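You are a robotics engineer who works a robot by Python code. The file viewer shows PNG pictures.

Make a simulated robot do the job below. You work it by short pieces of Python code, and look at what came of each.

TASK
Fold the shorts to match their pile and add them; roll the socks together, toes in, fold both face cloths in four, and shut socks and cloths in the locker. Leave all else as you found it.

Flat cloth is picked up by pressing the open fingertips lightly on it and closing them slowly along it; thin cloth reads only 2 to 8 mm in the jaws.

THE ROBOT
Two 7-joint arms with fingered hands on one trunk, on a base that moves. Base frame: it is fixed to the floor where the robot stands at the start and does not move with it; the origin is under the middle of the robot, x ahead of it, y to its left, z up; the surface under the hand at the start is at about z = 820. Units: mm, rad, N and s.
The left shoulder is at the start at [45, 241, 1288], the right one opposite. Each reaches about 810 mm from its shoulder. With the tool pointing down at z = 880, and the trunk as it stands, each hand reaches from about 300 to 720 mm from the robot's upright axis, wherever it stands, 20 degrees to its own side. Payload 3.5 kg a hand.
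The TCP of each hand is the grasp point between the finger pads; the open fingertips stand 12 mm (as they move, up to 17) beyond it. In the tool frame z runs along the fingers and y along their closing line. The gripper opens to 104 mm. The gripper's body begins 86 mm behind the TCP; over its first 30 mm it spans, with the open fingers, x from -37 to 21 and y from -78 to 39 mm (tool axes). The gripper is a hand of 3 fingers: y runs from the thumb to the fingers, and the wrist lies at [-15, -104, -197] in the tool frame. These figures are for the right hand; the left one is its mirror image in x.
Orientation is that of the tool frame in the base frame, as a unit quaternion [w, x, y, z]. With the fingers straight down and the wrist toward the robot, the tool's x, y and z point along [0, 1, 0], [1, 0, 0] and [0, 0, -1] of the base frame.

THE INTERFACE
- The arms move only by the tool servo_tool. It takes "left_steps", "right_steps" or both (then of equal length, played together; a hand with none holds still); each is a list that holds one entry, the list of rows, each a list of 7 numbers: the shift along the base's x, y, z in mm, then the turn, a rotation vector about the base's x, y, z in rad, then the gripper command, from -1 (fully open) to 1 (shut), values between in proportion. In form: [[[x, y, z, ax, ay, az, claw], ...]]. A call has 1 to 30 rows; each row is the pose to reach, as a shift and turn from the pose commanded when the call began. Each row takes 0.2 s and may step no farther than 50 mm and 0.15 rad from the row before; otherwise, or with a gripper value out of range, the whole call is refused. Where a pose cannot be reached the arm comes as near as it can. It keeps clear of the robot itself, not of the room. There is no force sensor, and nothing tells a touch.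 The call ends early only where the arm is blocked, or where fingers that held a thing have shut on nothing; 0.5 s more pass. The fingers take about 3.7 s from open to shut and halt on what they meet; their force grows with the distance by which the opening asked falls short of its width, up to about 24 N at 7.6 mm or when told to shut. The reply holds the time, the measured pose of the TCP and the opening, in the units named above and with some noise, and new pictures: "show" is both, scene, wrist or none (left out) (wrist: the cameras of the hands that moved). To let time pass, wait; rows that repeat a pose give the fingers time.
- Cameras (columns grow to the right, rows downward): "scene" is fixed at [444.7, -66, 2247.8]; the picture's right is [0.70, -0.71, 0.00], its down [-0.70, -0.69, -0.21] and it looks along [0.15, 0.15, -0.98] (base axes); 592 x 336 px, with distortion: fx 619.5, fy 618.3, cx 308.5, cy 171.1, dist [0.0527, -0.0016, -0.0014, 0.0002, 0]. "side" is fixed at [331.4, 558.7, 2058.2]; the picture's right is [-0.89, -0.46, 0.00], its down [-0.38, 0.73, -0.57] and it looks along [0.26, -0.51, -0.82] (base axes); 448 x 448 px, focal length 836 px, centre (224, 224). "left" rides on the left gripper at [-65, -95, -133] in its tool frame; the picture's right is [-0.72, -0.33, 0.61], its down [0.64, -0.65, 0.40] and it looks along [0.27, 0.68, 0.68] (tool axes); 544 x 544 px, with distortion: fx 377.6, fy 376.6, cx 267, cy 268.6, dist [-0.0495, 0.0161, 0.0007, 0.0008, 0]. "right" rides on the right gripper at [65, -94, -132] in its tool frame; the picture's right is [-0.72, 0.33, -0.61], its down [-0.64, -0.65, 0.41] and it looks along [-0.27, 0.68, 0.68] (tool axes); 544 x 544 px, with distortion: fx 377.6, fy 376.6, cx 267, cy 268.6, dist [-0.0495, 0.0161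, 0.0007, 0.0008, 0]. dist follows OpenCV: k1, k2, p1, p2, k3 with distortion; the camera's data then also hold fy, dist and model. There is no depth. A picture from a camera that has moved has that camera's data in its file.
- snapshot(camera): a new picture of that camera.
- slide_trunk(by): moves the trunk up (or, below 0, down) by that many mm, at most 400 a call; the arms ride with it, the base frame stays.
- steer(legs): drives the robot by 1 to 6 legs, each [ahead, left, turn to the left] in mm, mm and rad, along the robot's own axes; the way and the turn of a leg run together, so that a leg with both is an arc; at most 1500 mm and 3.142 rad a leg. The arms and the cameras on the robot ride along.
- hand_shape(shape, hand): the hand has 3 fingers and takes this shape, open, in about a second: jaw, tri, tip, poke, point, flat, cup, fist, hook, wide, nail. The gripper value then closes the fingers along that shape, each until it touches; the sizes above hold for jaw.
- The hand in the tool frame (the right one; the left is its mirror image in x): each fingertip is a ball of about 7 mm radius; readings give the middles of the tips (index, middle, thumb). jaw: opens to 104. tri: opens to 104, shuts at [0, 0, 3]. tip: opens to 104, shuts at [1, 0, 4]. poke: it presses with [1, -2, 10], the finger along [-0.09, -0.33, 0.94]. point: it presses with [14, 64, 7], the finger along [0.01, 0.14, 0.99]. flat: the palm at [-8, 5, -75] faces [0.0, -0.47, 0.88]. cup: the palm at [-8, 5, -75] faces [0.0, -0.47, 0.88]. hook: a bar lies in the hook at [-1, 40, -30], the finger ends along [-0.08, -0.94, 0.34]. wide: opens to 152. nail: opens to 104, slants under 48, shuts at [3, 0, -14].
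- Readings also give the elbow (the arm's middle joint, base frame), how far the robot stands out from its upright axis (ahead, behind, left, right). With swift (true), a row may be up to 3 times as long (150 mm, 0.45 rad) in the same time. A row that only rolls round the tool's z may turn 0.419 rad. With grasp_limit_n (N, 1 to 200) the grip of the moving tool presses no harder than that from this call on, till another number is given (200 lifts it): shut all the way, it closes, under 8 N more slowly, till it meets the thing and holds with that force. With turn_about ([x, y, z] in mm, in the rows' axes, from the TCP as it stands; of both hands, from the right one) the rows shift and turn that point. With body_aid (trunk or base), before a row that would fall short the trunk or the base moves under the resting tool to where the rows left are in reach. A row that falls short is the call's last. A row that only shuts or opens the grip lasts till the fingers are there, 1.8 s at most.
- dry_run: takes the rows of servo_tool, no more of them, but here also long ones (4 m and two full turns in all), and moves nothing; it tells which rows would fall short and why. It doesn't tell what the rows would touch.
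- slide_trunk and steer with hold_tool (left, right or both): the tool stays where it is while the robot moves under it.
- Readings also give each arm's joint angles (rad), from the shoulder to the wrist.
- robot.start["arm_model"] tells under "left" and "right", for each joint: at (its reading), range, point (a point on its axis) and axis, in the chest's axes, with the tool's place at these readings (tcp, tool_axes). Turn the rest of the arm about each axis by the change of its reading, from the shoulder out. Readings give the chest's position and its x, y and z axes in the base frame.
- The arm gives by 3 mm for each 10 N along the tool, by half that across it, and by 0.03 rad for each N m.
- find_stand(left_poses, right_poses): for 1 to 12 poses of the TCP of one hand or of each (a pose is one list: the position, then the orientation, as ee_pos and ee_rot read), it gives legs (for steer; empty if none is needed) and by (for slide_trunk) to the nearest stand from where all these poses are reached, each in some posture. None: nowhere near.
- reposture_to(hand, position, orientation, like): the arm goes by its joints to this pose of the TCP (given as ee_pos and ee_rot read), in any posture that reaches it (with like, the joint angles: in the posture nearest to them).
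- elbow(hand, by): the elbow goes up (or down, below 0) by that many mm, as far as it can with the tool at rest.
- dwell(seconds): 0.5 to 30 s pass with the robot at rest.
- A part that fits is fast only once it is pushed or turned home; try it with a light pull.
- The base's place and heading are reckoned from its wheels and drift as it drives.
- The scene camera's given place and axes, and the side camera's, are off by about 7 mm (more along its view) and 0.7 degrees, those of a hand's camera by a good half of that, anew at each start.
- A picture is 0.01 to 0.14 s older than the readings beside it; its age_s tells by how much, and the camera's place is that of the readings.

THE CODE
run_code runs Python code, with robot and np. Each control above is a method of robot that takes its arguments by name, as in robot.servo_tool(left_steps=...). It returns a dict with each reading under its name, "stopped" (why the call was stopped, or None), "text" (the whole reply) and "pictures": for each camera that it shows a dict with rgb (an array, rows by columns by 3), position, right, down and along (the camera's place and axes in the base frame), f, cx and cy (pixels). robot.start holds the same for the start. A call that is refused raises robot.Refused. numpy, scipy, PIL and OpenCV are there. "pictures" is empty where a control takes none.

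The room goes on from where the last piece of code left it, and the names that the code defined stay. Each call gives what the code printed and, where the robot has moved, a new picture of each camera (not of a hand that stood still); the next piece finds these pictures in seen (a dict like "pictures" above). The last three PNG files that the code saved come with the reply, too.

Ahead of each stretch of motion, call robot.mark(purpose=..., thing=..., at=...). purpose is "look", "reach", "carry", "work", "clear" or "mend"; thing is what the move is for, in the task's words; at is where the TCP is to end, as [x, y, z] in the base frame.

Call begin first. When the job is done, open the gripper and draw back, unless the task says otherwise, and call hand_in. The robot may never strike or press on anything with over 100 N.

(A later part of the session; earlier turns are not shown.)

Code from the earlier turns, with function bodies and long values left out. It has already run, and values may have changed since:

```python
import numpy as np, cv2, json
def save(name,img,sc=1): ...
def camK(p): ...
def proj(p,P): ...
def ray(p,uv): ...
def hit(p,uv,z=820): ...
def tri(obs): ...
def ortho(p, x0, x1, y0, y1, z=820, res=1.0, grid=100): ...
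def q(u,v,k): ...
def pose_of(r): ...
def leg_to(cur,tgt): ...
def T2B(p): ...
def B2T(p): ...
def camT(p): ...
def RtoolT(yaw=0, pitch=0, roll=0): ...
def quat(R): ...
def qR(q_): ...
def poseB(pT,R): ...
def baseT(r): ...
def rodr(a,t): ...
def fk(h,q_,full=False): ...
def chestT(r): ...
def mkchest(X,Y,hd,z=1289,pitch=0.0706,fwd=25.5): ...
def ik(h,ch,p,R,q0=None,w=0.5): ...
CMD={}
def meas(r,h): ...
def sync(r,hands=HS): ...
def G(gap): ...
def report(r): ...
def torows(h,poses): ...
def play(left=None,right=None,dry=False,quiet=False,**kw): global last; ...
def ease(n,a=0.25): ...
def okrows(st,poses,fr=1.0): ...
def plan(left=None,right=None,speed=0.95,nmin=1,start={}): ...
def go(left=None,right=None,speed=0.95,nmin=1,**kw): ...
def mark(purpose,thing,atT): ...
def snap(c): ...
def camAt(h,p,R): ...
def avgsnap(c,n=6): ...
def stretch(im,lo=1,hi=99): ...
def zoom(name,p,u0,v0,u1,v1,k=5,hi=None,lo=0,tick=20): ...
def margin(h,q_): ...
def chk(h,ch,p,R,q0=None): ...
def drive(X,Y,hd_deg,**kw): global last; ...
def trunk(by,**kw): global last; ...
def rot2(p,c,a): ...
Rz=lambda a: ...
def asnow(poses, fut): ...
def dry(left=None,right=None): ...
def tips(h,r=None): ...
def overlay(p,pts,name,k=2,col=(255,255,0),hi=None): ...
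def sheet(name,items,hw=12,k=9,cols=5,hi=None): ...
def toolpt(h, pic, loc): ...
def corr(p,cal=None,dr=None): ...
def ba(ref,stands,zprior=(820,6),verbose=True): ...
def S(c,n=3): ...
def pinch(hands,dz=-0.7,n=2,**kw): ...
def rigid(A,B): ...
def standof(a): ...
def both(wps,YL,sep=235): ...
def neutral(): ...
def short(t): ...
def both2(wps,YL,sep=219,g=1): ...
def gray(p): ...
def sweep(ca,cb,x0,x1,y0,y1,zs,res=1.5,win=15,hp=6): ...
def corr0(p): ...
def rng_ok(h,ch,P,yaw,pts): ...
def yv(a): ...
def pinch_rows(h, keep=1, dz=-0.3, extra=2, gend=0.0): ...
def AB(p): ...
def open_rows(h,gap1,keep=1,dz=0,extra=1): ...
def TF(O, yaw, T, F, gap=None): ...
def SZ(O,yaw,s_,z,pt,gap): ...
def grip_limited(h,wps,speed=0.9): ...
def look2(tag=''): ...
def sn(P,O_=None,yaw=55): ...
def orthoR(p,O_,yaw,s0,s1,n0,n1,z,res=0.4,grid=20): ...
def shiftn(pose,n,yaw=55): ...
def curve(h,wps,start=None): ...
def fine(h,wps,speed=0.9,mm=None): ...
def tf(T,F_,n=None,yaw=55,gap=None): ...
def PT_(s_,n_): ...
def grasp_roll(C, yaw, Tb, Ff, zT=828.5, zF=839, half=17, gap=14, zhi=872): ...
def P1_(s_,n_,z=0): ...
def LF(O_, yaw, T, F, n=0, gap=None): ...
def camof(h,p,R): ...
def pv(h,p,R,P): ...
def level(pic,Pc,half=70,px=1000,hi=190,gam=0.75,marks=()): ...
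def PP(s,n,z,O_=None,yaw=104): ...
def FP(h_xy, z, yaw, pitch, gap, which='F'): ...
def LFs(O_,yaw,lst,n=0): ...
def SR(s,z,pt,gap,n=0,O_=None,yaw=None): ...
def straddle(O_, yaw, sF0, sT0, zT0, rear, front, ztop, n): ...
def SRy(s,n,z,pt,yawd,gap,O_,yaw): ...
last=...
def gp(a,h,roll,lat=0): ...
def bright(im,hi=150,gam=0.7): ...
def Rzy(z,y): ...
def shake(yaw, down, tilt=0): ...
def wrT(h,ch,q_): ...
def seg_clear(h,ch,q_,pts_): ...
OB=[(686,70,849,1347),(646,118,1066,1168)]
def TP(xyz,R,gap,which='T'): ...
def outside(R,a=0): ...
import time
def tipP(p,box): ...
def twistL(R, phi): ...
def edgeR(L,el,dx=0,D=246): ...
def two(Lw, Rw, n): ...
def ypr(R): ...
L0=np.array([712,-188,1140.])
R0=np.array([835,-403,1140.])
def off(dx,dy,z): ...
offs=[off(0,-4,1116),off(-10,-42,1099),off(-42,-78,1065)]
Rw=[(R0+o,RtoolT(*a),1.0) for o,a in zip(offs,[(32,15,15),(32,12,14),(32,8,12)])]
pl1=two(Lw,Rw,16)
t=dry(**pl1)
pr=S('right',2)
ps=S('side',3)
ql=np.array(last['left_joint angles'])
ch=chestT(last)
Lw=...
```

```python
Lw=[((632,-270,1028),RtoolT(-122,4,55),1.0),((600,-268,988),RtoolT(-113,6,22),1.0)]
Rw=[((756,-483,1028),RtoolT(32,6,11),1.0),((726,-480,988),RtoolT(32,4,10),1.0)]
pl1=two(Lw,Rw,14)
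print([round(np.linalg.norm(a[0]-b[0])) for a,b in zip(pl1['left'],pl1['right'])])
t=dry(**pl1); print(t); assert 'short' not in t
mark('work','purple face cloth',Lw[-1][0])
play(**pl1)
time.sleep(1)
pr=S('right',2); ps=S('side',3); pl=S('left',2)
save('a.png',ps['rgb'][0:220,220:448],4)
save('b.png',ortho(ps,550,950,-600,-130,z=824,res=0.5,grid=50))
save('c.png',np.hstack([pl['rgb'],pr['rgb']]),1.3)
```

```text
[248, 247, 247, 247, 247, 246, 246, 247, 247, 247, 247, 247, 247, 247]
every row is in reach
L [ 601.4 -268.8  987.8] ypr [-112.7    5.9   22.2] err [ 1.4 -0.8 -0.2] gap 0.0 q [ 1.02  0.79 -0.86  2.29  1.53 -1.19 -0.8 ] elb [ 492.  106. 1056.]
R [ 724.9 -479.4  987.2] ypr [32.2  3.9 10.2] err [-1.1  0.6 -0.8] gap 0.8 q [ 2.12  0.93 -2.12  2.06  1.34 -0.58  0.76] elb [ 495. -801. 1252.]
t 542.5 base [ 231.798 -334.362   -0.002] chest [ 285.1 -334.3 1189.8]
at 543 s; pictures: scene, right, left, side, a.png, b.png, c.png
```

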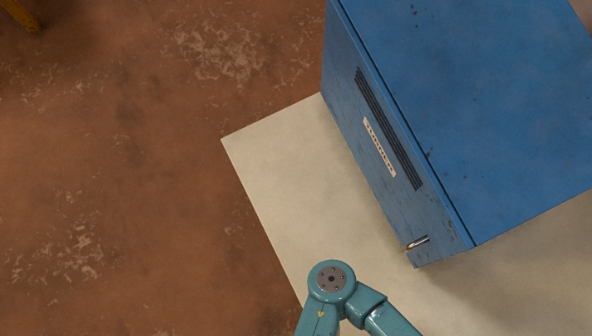

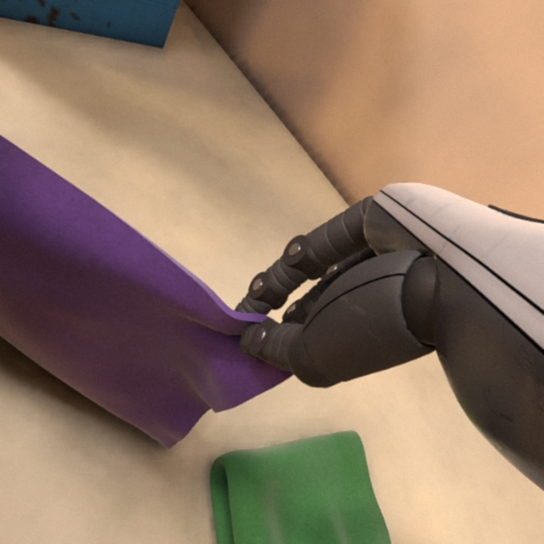

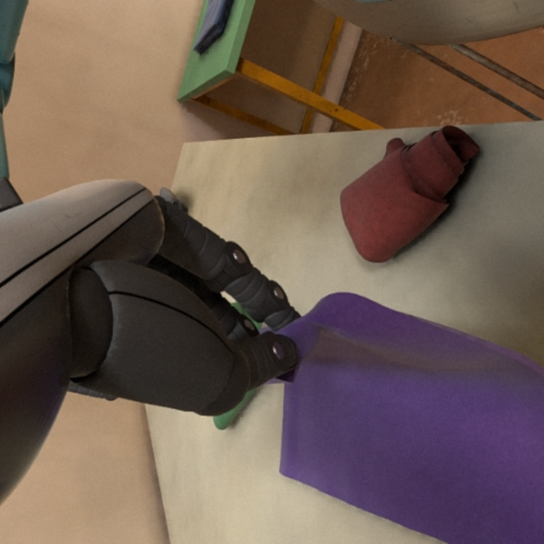

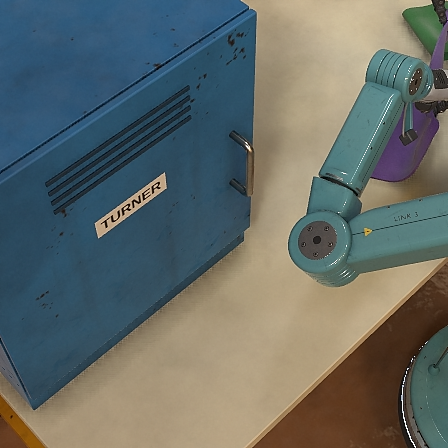

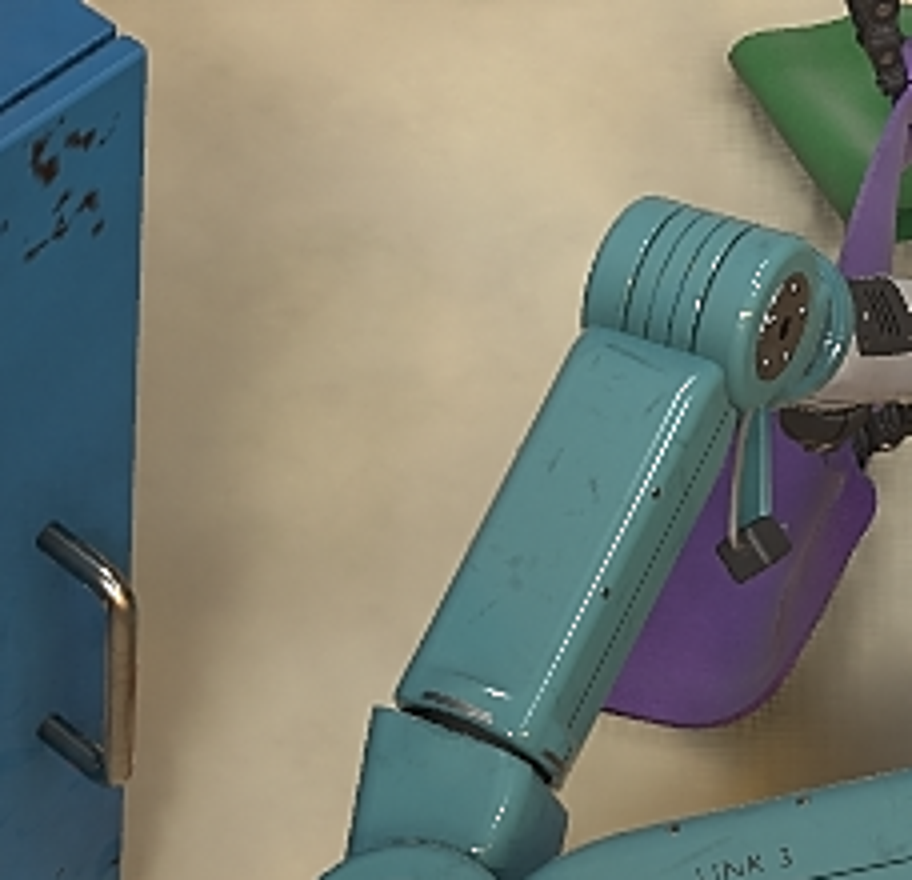

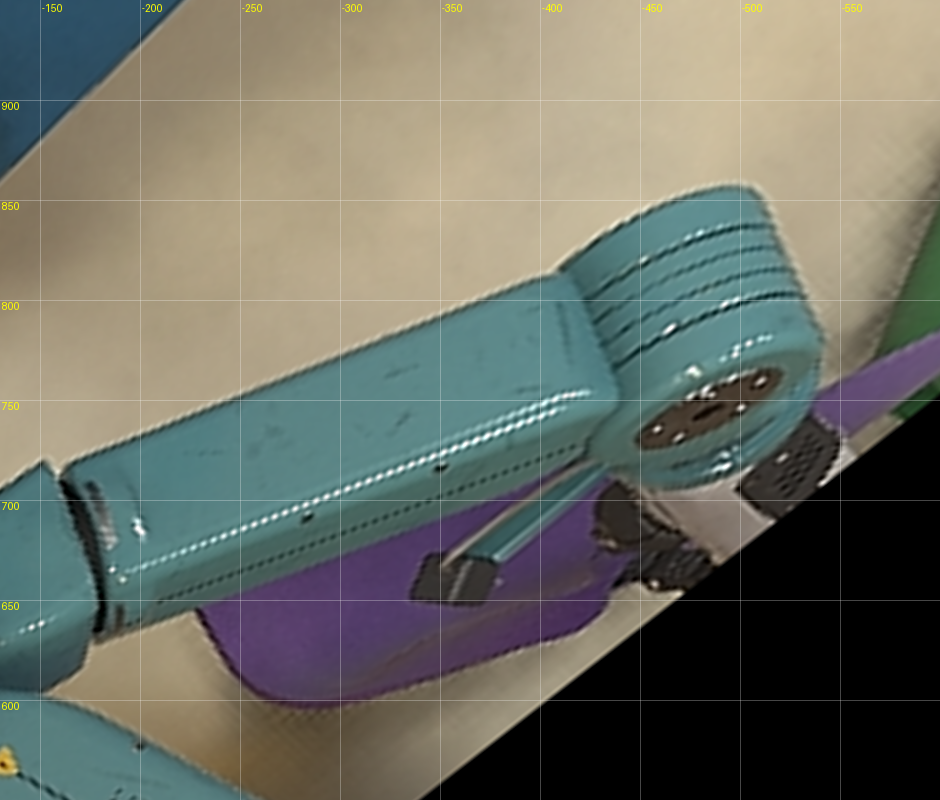

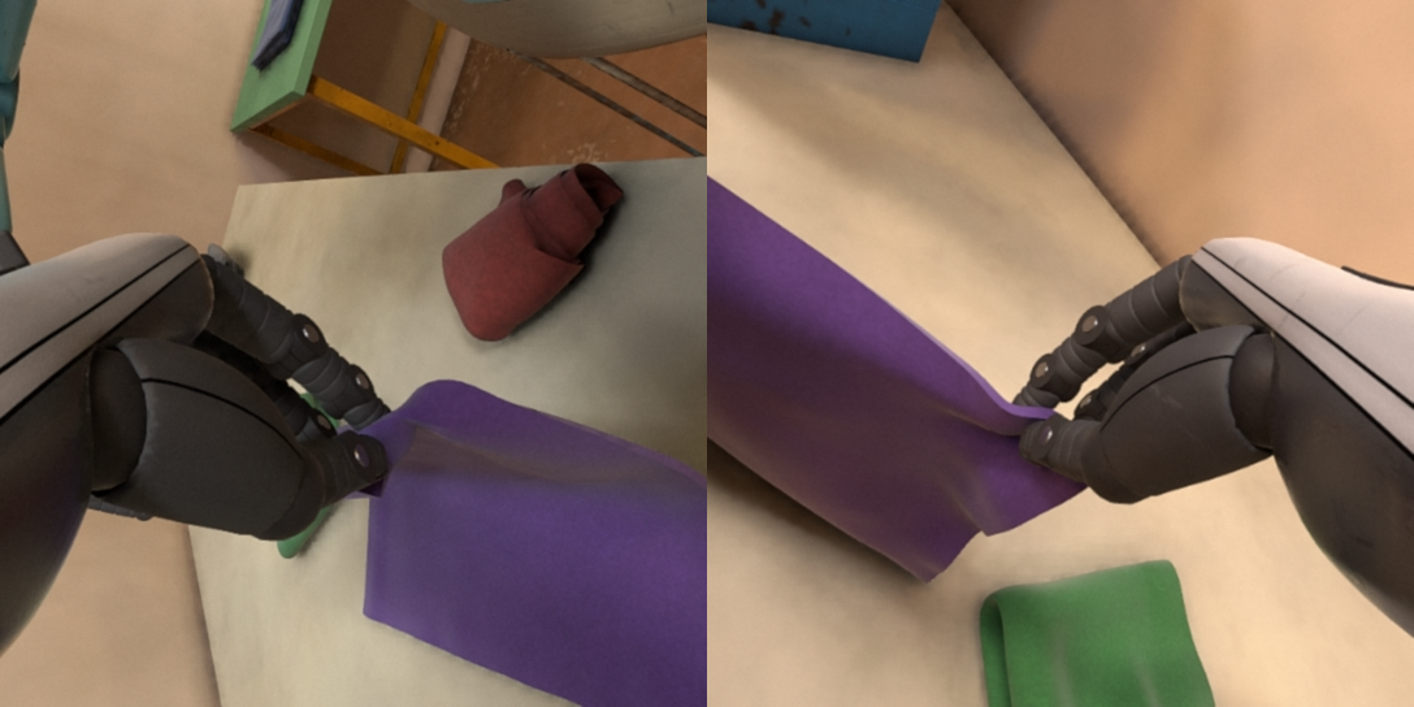

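```python
for uv in [(280,472),(360,505),(445,541),(283,400),(284,385)]: print(uv,hit(pl,uv,824.5).round(1))
print([hit(ps,uv,824).round(0)+[4,33,0] for uv in [(372,177),(385,180),(397,182)]])
save('a.png',bright(ortho(pl,430,950,-620,-150,z=824.5,res=0.5,grid=50),200))
save('b.png',level(pl,CMD['left'][0]+[10,-10,-20],half=70,px=900,hi=170))
```

```text
(280, 472) [ 830.6 -426.3  824.5]
(360, 505) [ 762.1 -315.3  824.5]
(445, 541) [ 719.9 -245.3  824.5]
(283, 400) [ 763.9 -468.   824.5]
(284, 385) [ 748.7 -476.5  824.5]
[array([ 647., -198.,  824.]), array([ 625., -210.,  824.]), array([ 607., -222.,  824.])]
at 543 s; pictures: a.png, b.png
```

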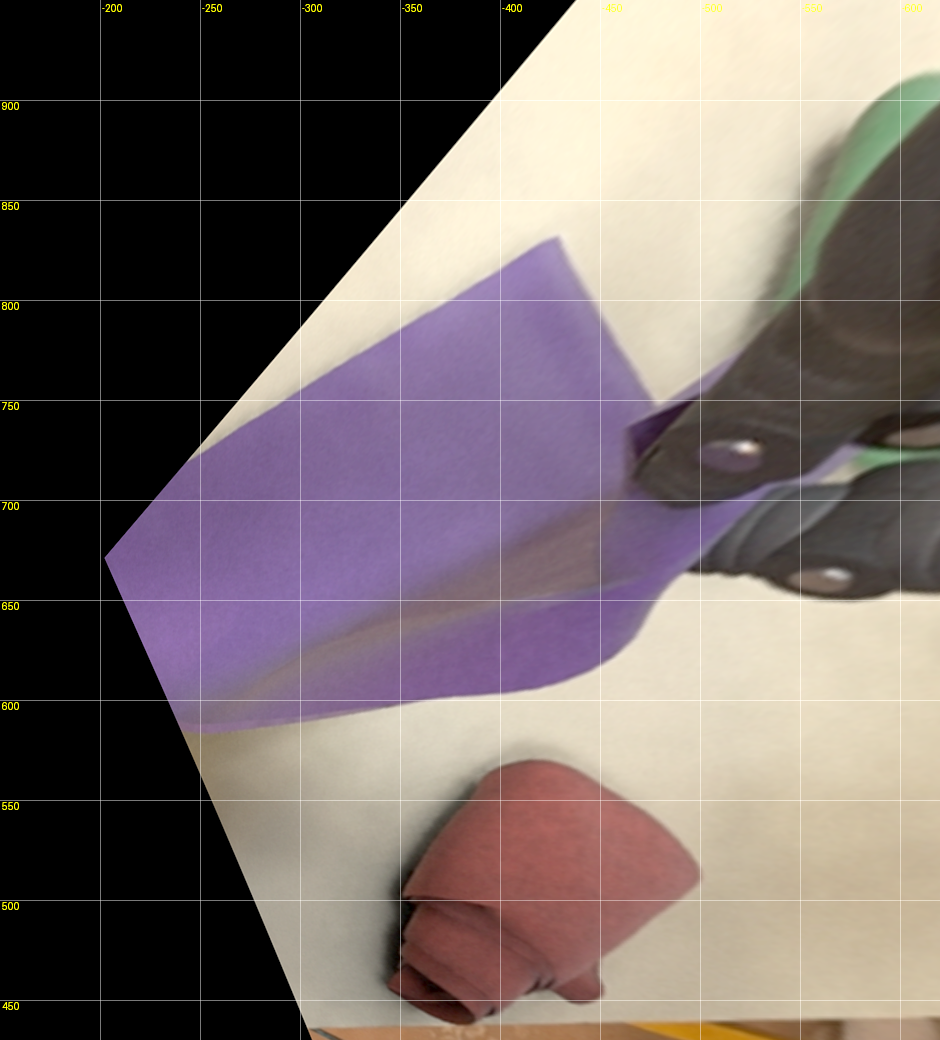

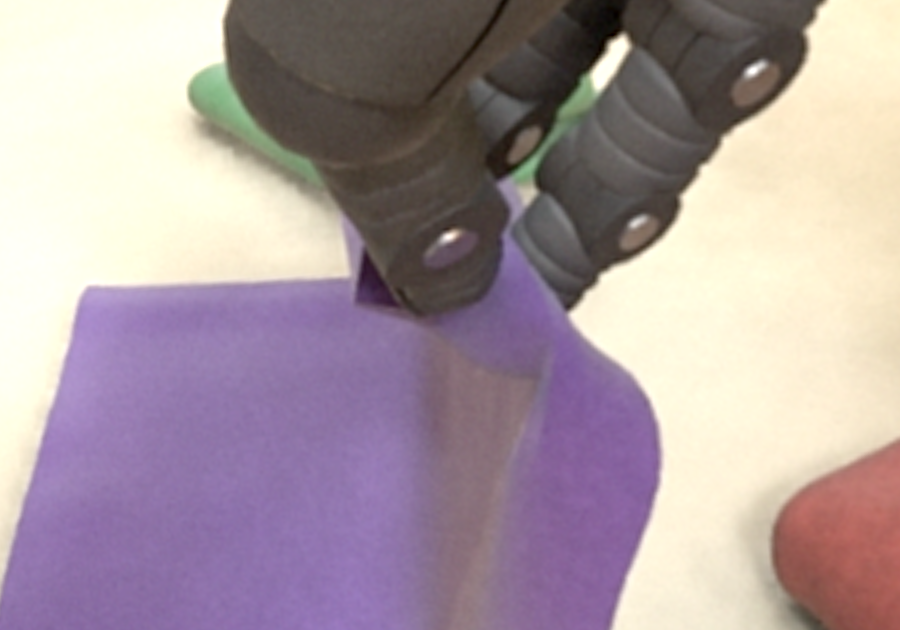

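```python
HC=np.array([831,-427.]); hn=np.array([np.cos(np.radians(31.4)),np.sin(np.radians(31.4))]); ht=np.array([-hn[1],hn[0]])
def HP(s,t,z): return np.r_[HC+s*hn+t*ht,z]
Lw=[(HP(-108,264,957),RtoolT(-90,15,12),1.0),(HP(-75,271,918),RtoolT(-60,28,6),1.0),(HP(-42,275,878),RtoolT(-38,38,3),1.0)]
Rw=[(HP(-108,18,957),RtoolT(32,-4,10),1.0),(HP(-75,24,918),RtoolT(31,-15,9),1.0),(HP(-42,27,878),RtoolT(30,-26,8),1.0)]
pl1=two(Lw,Rw,16)
t=dry(**pl1); print(t); assert 'short' not in t
mark('work','purple face cloth',Lw[-1][0])
play(**pl1)
time.sleep(1)
pr=S('right',2); ps=S('side',3); pl=S('left',2)
save('a.png',np.hstack([pl['rgb'],pr['rgb']]),1.6)
save('b.png',ortho(ps,550,950,-600,-130,z=824,res=0.5,grid=50))
save('c.png',bright(ortho(pl,550,900,-500,-100,z=824.5,res=0.4,grid=50),200))
```

```text
every row is in reach
L [ 651.9 -214.2  877.4] ypr [-38.3  37.7   3.2] err [ 0.  -0.  -0.6] gap 0.0 q [-0.09  0.68 -0.39  2.31  0.3  -0.46  0.16] elb [275.  87. 944.]
R [ 780.5 -426.2  878.2] ypr [ 30.3 -25.8   8.1] err [-0.6 -0.3  0.2] gap 0.8 q [ 1.8   0.31 -2.06  1.22  1.88 -0.95  0.36] elb [ 600. -643. 1199.]
t 546.6 base [ 231.798 -334.362   -0.002] chest [ 285.2 -334.4 1188.9]
at 547 s; pictures: scene, right, left, side, a.png, b.png, c.png
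```

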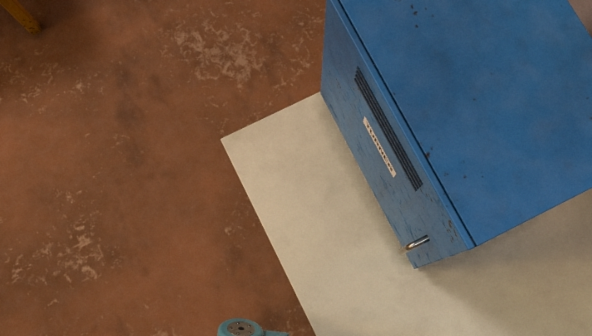

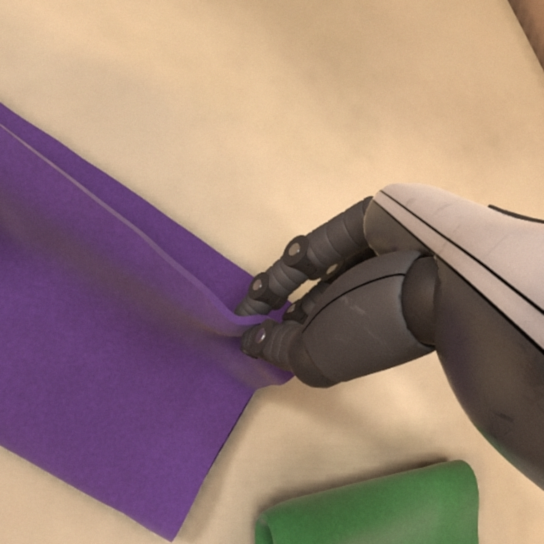

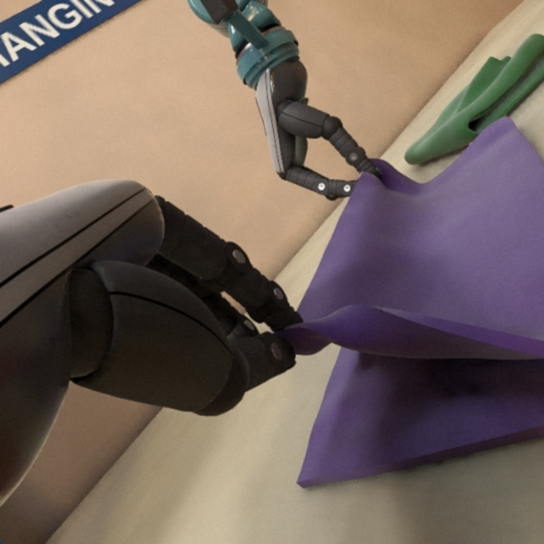

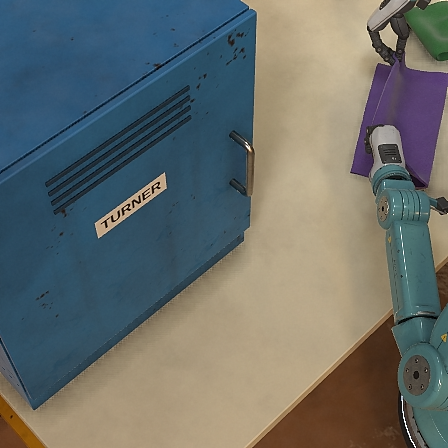

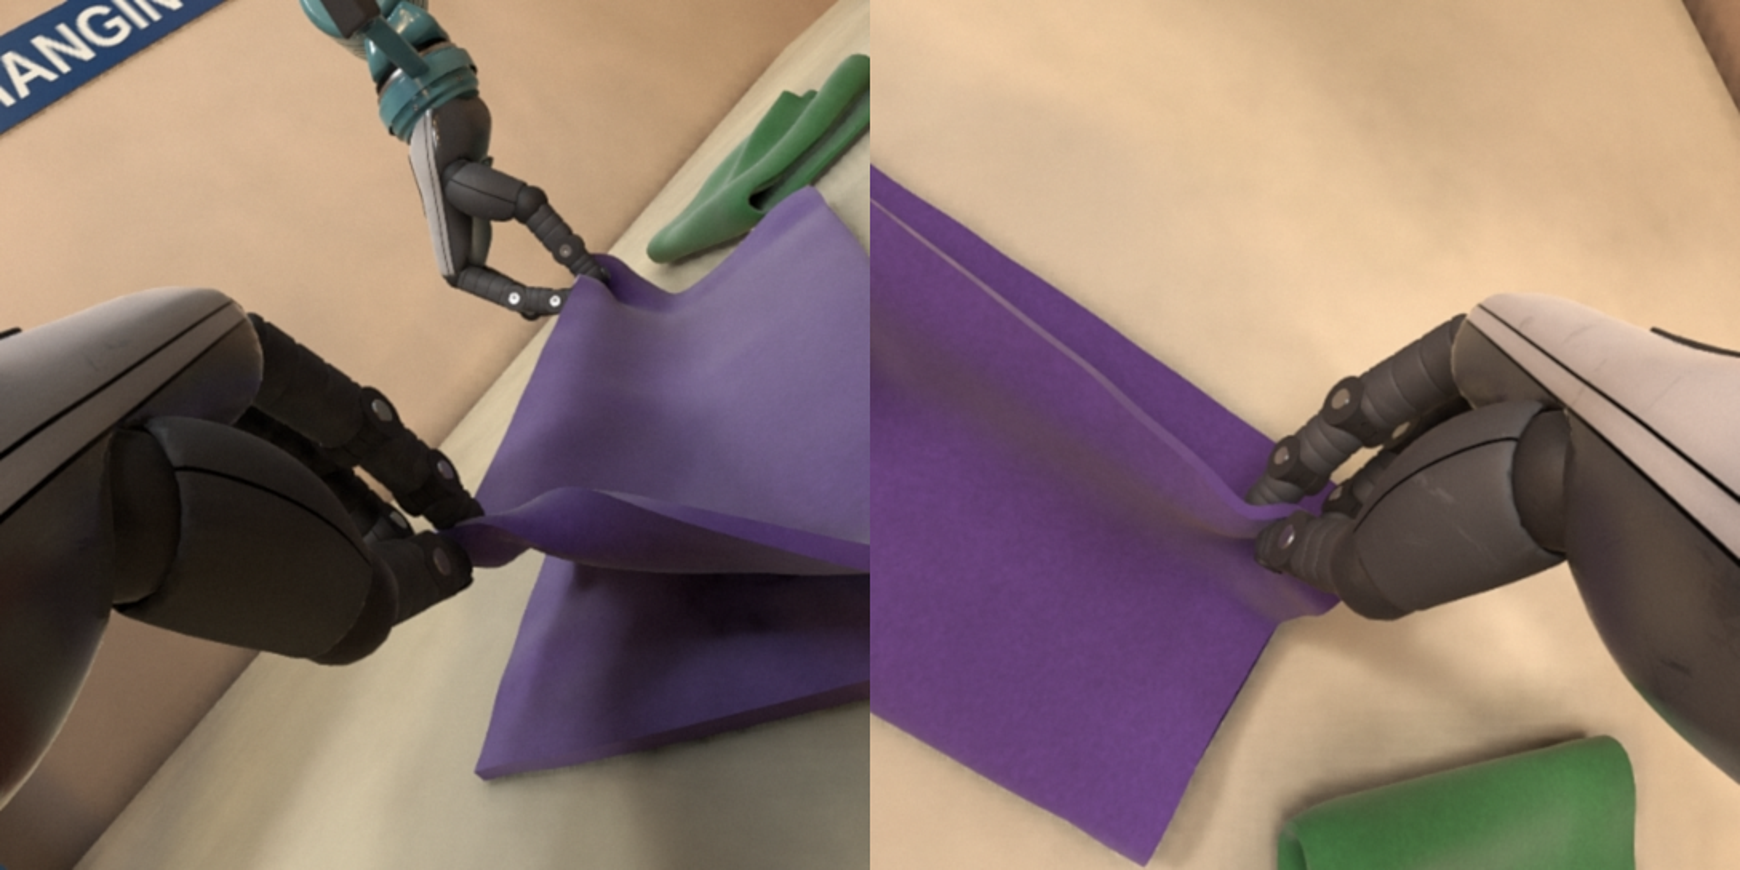

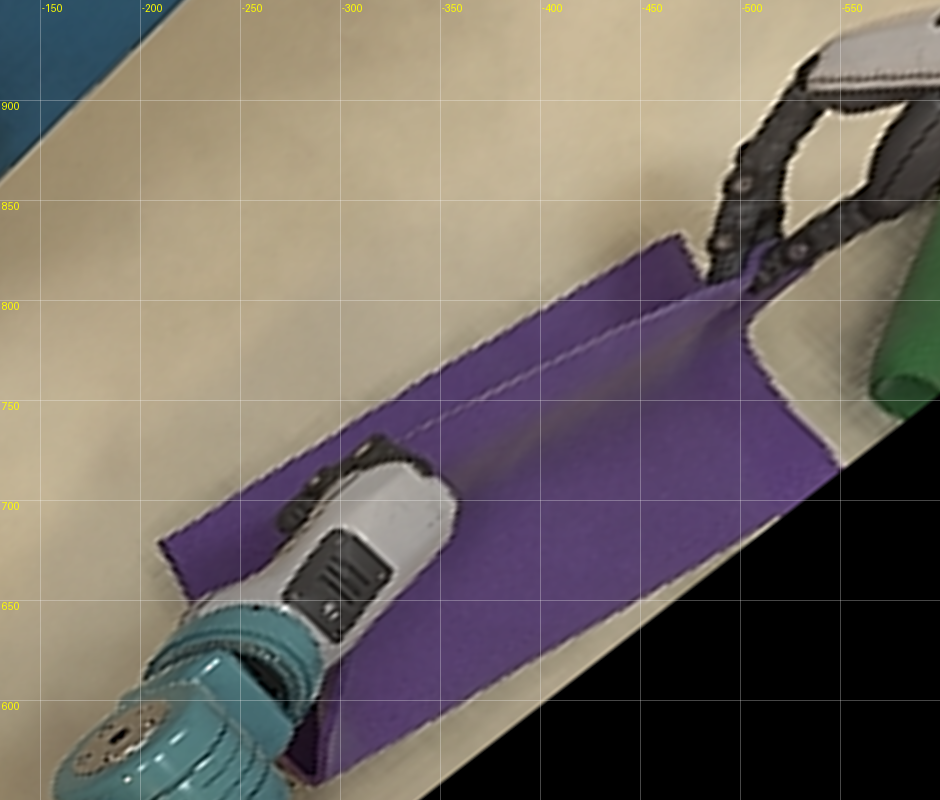

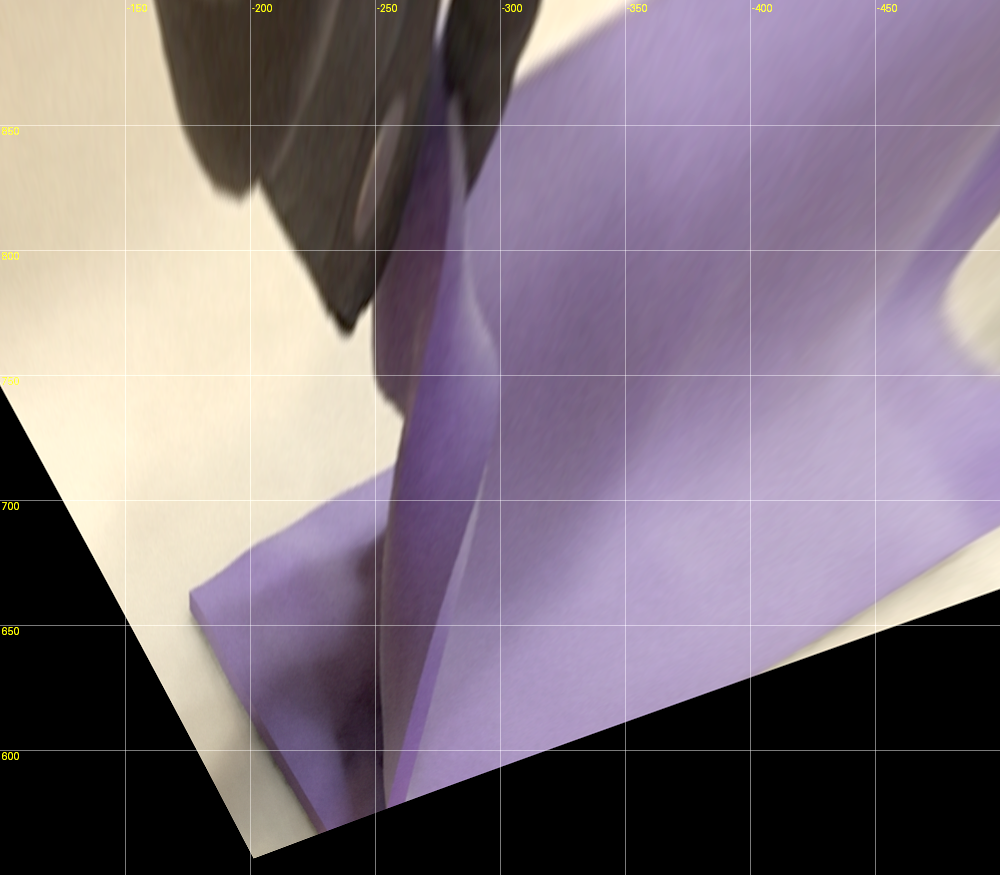

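```python
Lw=[(HP(-25,277,859),RtoolT(-36,40,3),1.0),(HP(-15,279,846),RtoolT(-35,41,2),1.0)]
Rw=[(HP(-24,27,857),RtoolT(30,-30,8),1.0),(HP(-13,27,842),RtoolT(30,-33,6),1.0)]
pl1=two(Lw,Rw,8)
t=dry(**pl1); print(t); assert 'short' not in t
mark('work','purple face cloth',Lw[-1][0])
play(**pl1)
mark('clear','purple face cloth',Lw[-1][0]+[-45,35,50])
play(left=open_rows('left',24,keep=-1,dz=8),right=open_rows('right',24,keep=-1,dz=7),quiet=True)
pL,RL,gL=CMD['left']; pR,RR,gR=CMD['right']
b=-yv(-35); f=np.r_[hn,0]
Lw=[(pL+b*22+[0,0,3],RL,gL),(pL+b*50+[0,0,22],RtoolT(-33,38,0),gL),(pL+b*60+[0,0,70],RtoolT(-28,28,0),gL)]
Rw=[(pR+f*14+[0,0,8],RR,gR),(pR+f*22+[0,0,40],RtoolT(30,-22,4),gR),(pR+f*12+[0,0,90],RtoolT(30,-5,0),gR)]
pl1=two(Lw,Rw,12)
t=dry(**pl1); print(t); assert 'short' not in t
play(**pl1)
time.sleep(1)
pr=S('right',2); ps=S('side',4); pl=S('left',3)
save('a.png',np.hstack([pl['rgb'],pr['rgb']]),1.6)
save('b.png',ortho(ps,520,920,-620,-150,z=828,res=0.5,grid=50))
save('c.png',bright(ortho(pl,520,920,-580,-110,z=828,res=0.5,grid=50),200))
```

```text
every row is in reach
L [ 673.4 -197.2  845.8] ypr [-35.   41.1   2.1] err [ 0.6 -0.6 -0.2] gap 0.0 q [-0.1   0.65 -0.39  2.14  0.3  -0.25  0.15] elb [273.  81. 941.]
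R [ 805.4 -410.8  842.2] ypr [ 29.9 -32.9   5.9] err [-0.4 -0.1  0.2] gap 0.8 q [ 1.62  0.04 -2.01  0.68  1.95 -1.15  0.11] elb [ 606. -561. 1147.]
t 548.7 base [ 231.798 -334.362   -0.002] chest [ 285.2 -334.4 1188.9]
left hand would fall short: row 11, 12 (row 11: joint 4 at its end (1 is at the shoulder); short by 8.0 mm and 0.017 rad; the last pose is in reach with the trunk moved by 50.0 mm; with body_aid the robot looks | right hand would fall short: row 4 (row 4: the arm is stretched; short by 6.0 mm and 0.0 rad; another posture of the arm reaches the last pose; with body_aid the robot looks for a place from which the rows are 
Traceback (most recent call last):
  File "code208", line 14, in <module>
    t=dry(**pl1); print(t); assert 'short' not in t
                                   ^^^^^^^^^^^^^^^^
AssertionError
at 550 s; pictures: scene, right, left, side
```

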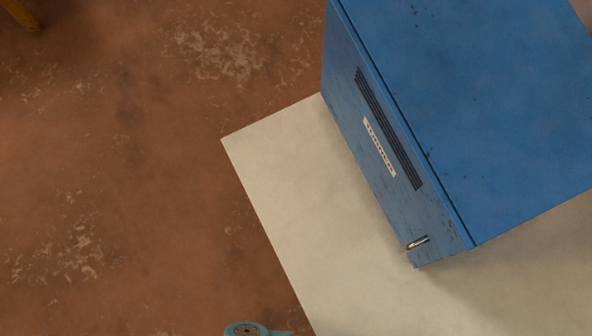

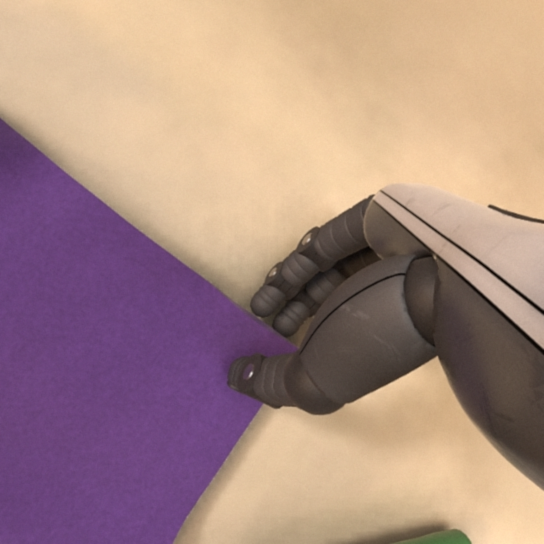

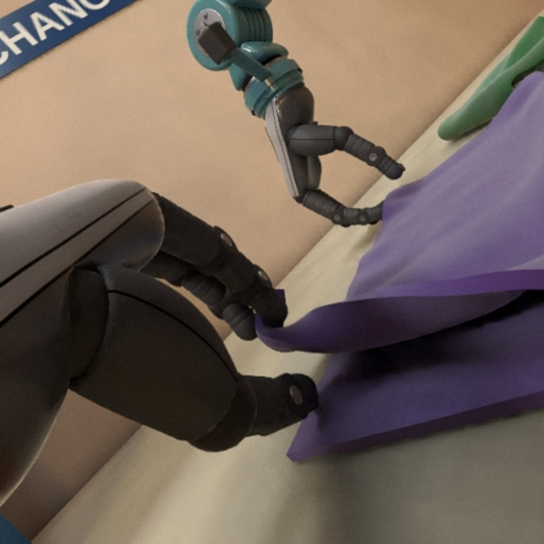

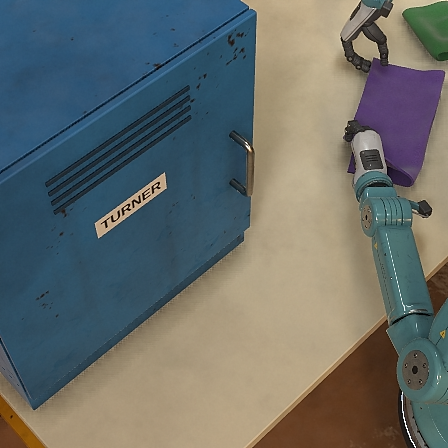

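```python
report(last)
pl=S('left',4); pr=S('right',2); ps=S('side',4)
save('a.png',level(pl,CMD['left'][0]+[5,-5,8],half=55,px=1000,hi=130))
zoom('b.png',pl,200,250,360,420,k=6,hi=110)
save('c.png',ps['rgb'][40:220,320:448],6)
print(tips('left').round(1))
```

```text
L [ 683.3 -203.7  854. ] ypr [-35.   41.1   2.1] err [ 0.6 -0.2  0. ] gap 28.5 q [-0.05  0.64 -0.4   2.14  0.31 -0.3   0.15] elb [283.  77. 937.]
R [ 815.5 -405.3  849.3] ypr [ 30.  -32.9   6. ] err [-0.7 -0.6  0.3] gap 23.4 q [ 1.6  -0.03 -1.98  0.52  1.96 -1.2   0.04] elb [ 602. -539. 1142.]
t 550.2 base [ 231.798 -334.362   -0.002] chest [ 285.2 -334.5 1188.9]
[[ 695.2 -219.6  865.9]
 [ 707.4 -207.1  867.9]
 [ 672.4 -196.6  838.4]]
at 550 s; pictures: a.png, b.png, c.png
```

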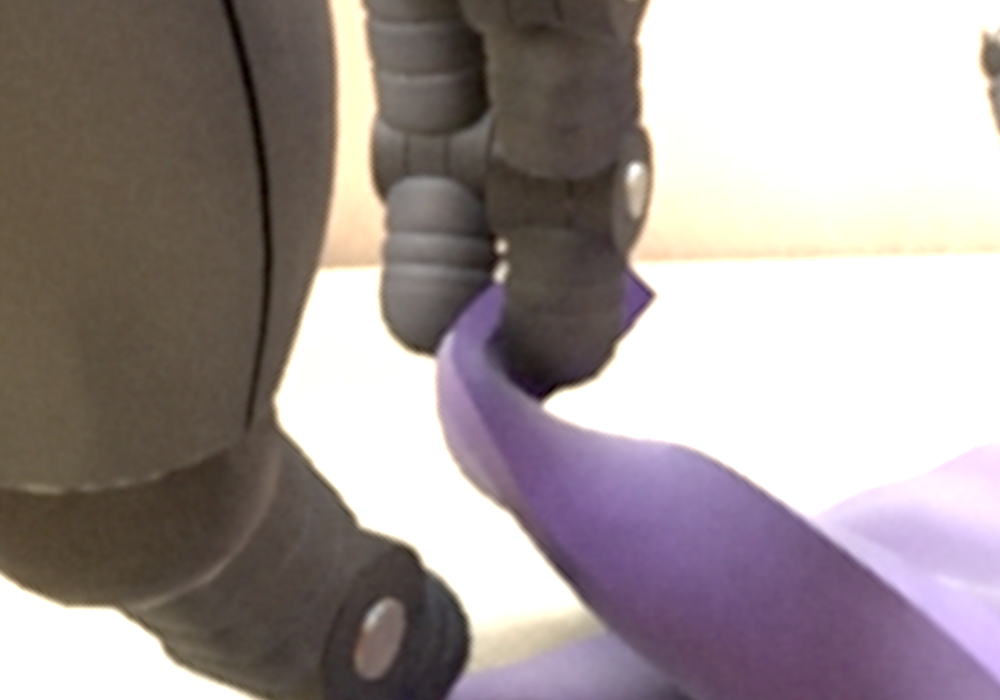

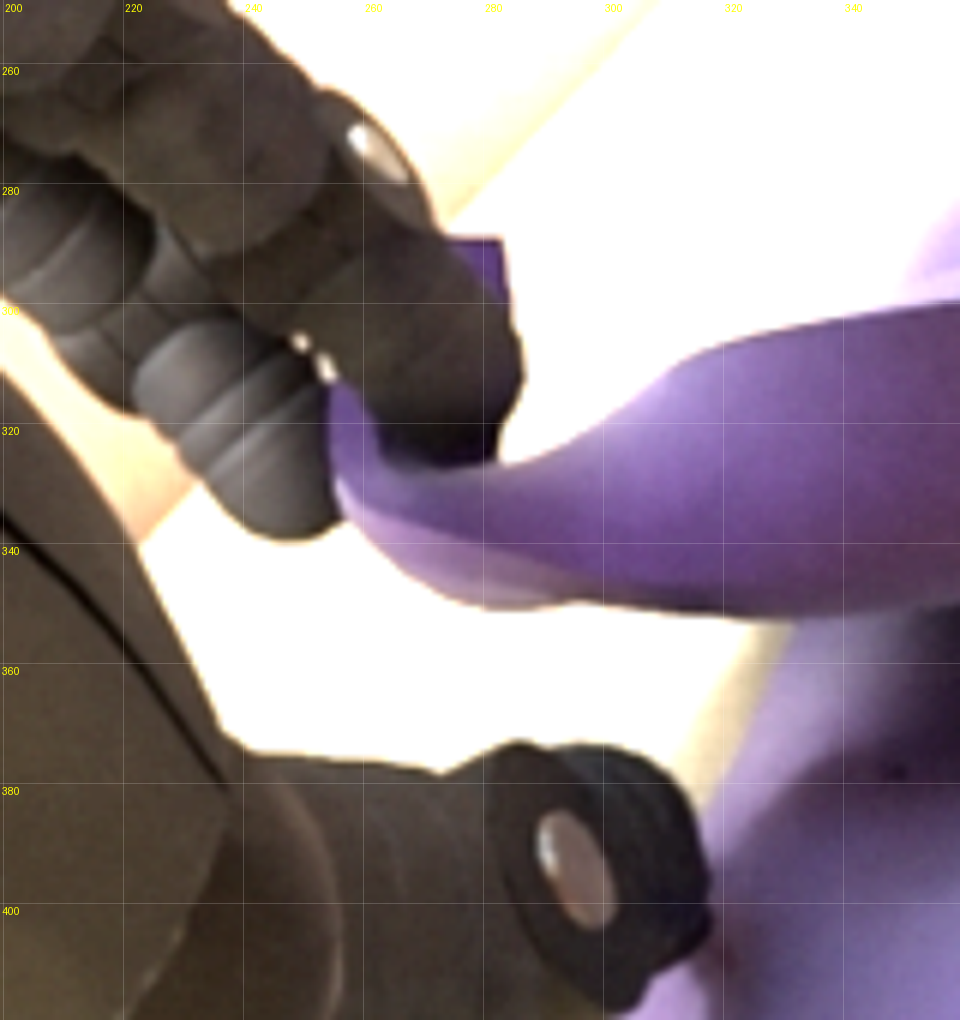

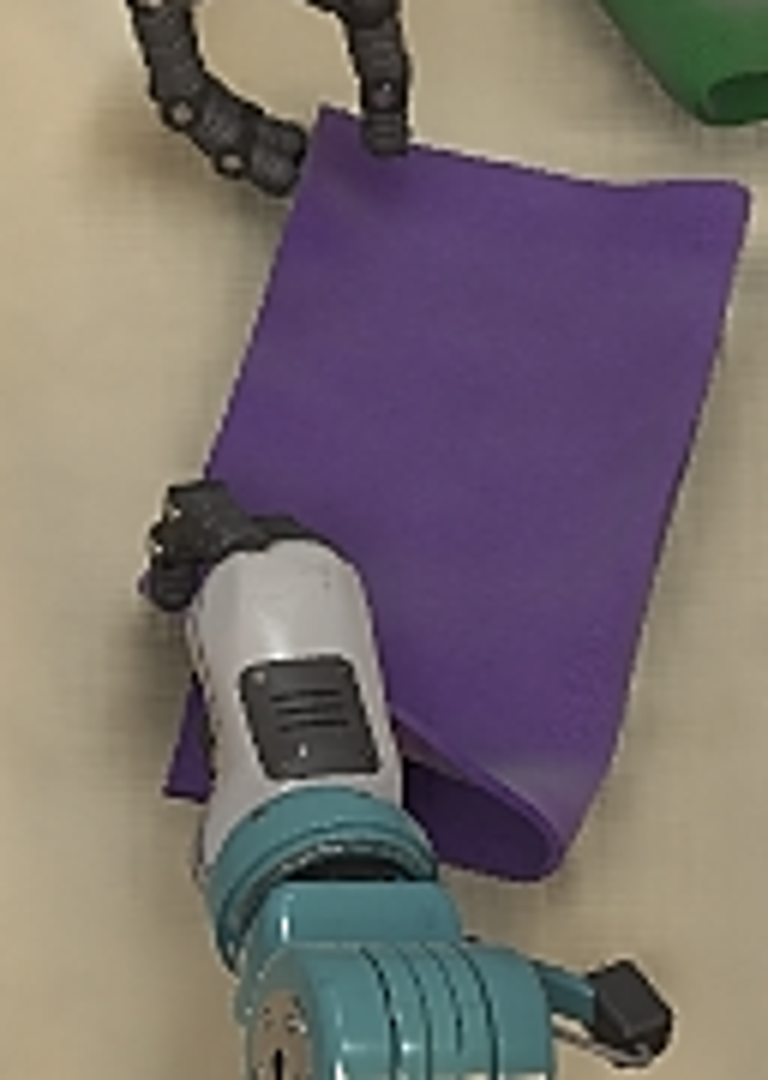

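```python
pR,RR,gR=CMD['right']
wps=[(pR+[2,1,14],RtoolT(30,-30,6),gR),(pR+[-8,5,50],RtoolT(42,-18,4),G(28)),(HP(-60,95,905),RtoolT(85,-4,0),G(34)),(HP(-75,150,880),RtoolT(121.4,0,0),G(34))]
pl1=plan(right=wps,nmin=14)
t=dry(**pl1); print(len(pl1['right']),t); assert 'short' not in t
mark('reach','purple face cloth',wps[-1][0])
play(**pl1)
pr=S('right',3); ps=S('side',4); pl=S('left',2)
save('a.png',np.hstack([pl['rgb'],pr['rgb']]),1.6)
save('b.png',ortho(ps,520,920,-620,-150,z=828,res=0.5,grid=50))
save('c.png',bright(ortho(pr,520,920,-580,-110,z=828,res=0.5,grid=50),230))
```

```text
16 every row is in reach
L [ 683.2 -203.5  853.8] ypr [-34.9  41.1   2.1] err [ 0.6  0.  -0.2] gap 23.0 q [-0.05  0.64 -0.4   2.14  0.31 -0.3   0.15] elb [283.  77. 936.]
R [ 688.8 -338.5  880.3] ypr [121.4  -0.1  -0.1] err [-0.1 -0.5  0.3] gap 33.1 q [ 1.55  0.32 -1.68  1.35  2.07 -1.12 -1.27] elb [ 596. -642. 1134.]
t 553.8 base [ 231.798 -334.362   -0.002] chest [ 285.3 -334.4 1188.8]
at 554 s; pictures: scene, right, left, side, a.png, b.png, c.png
```

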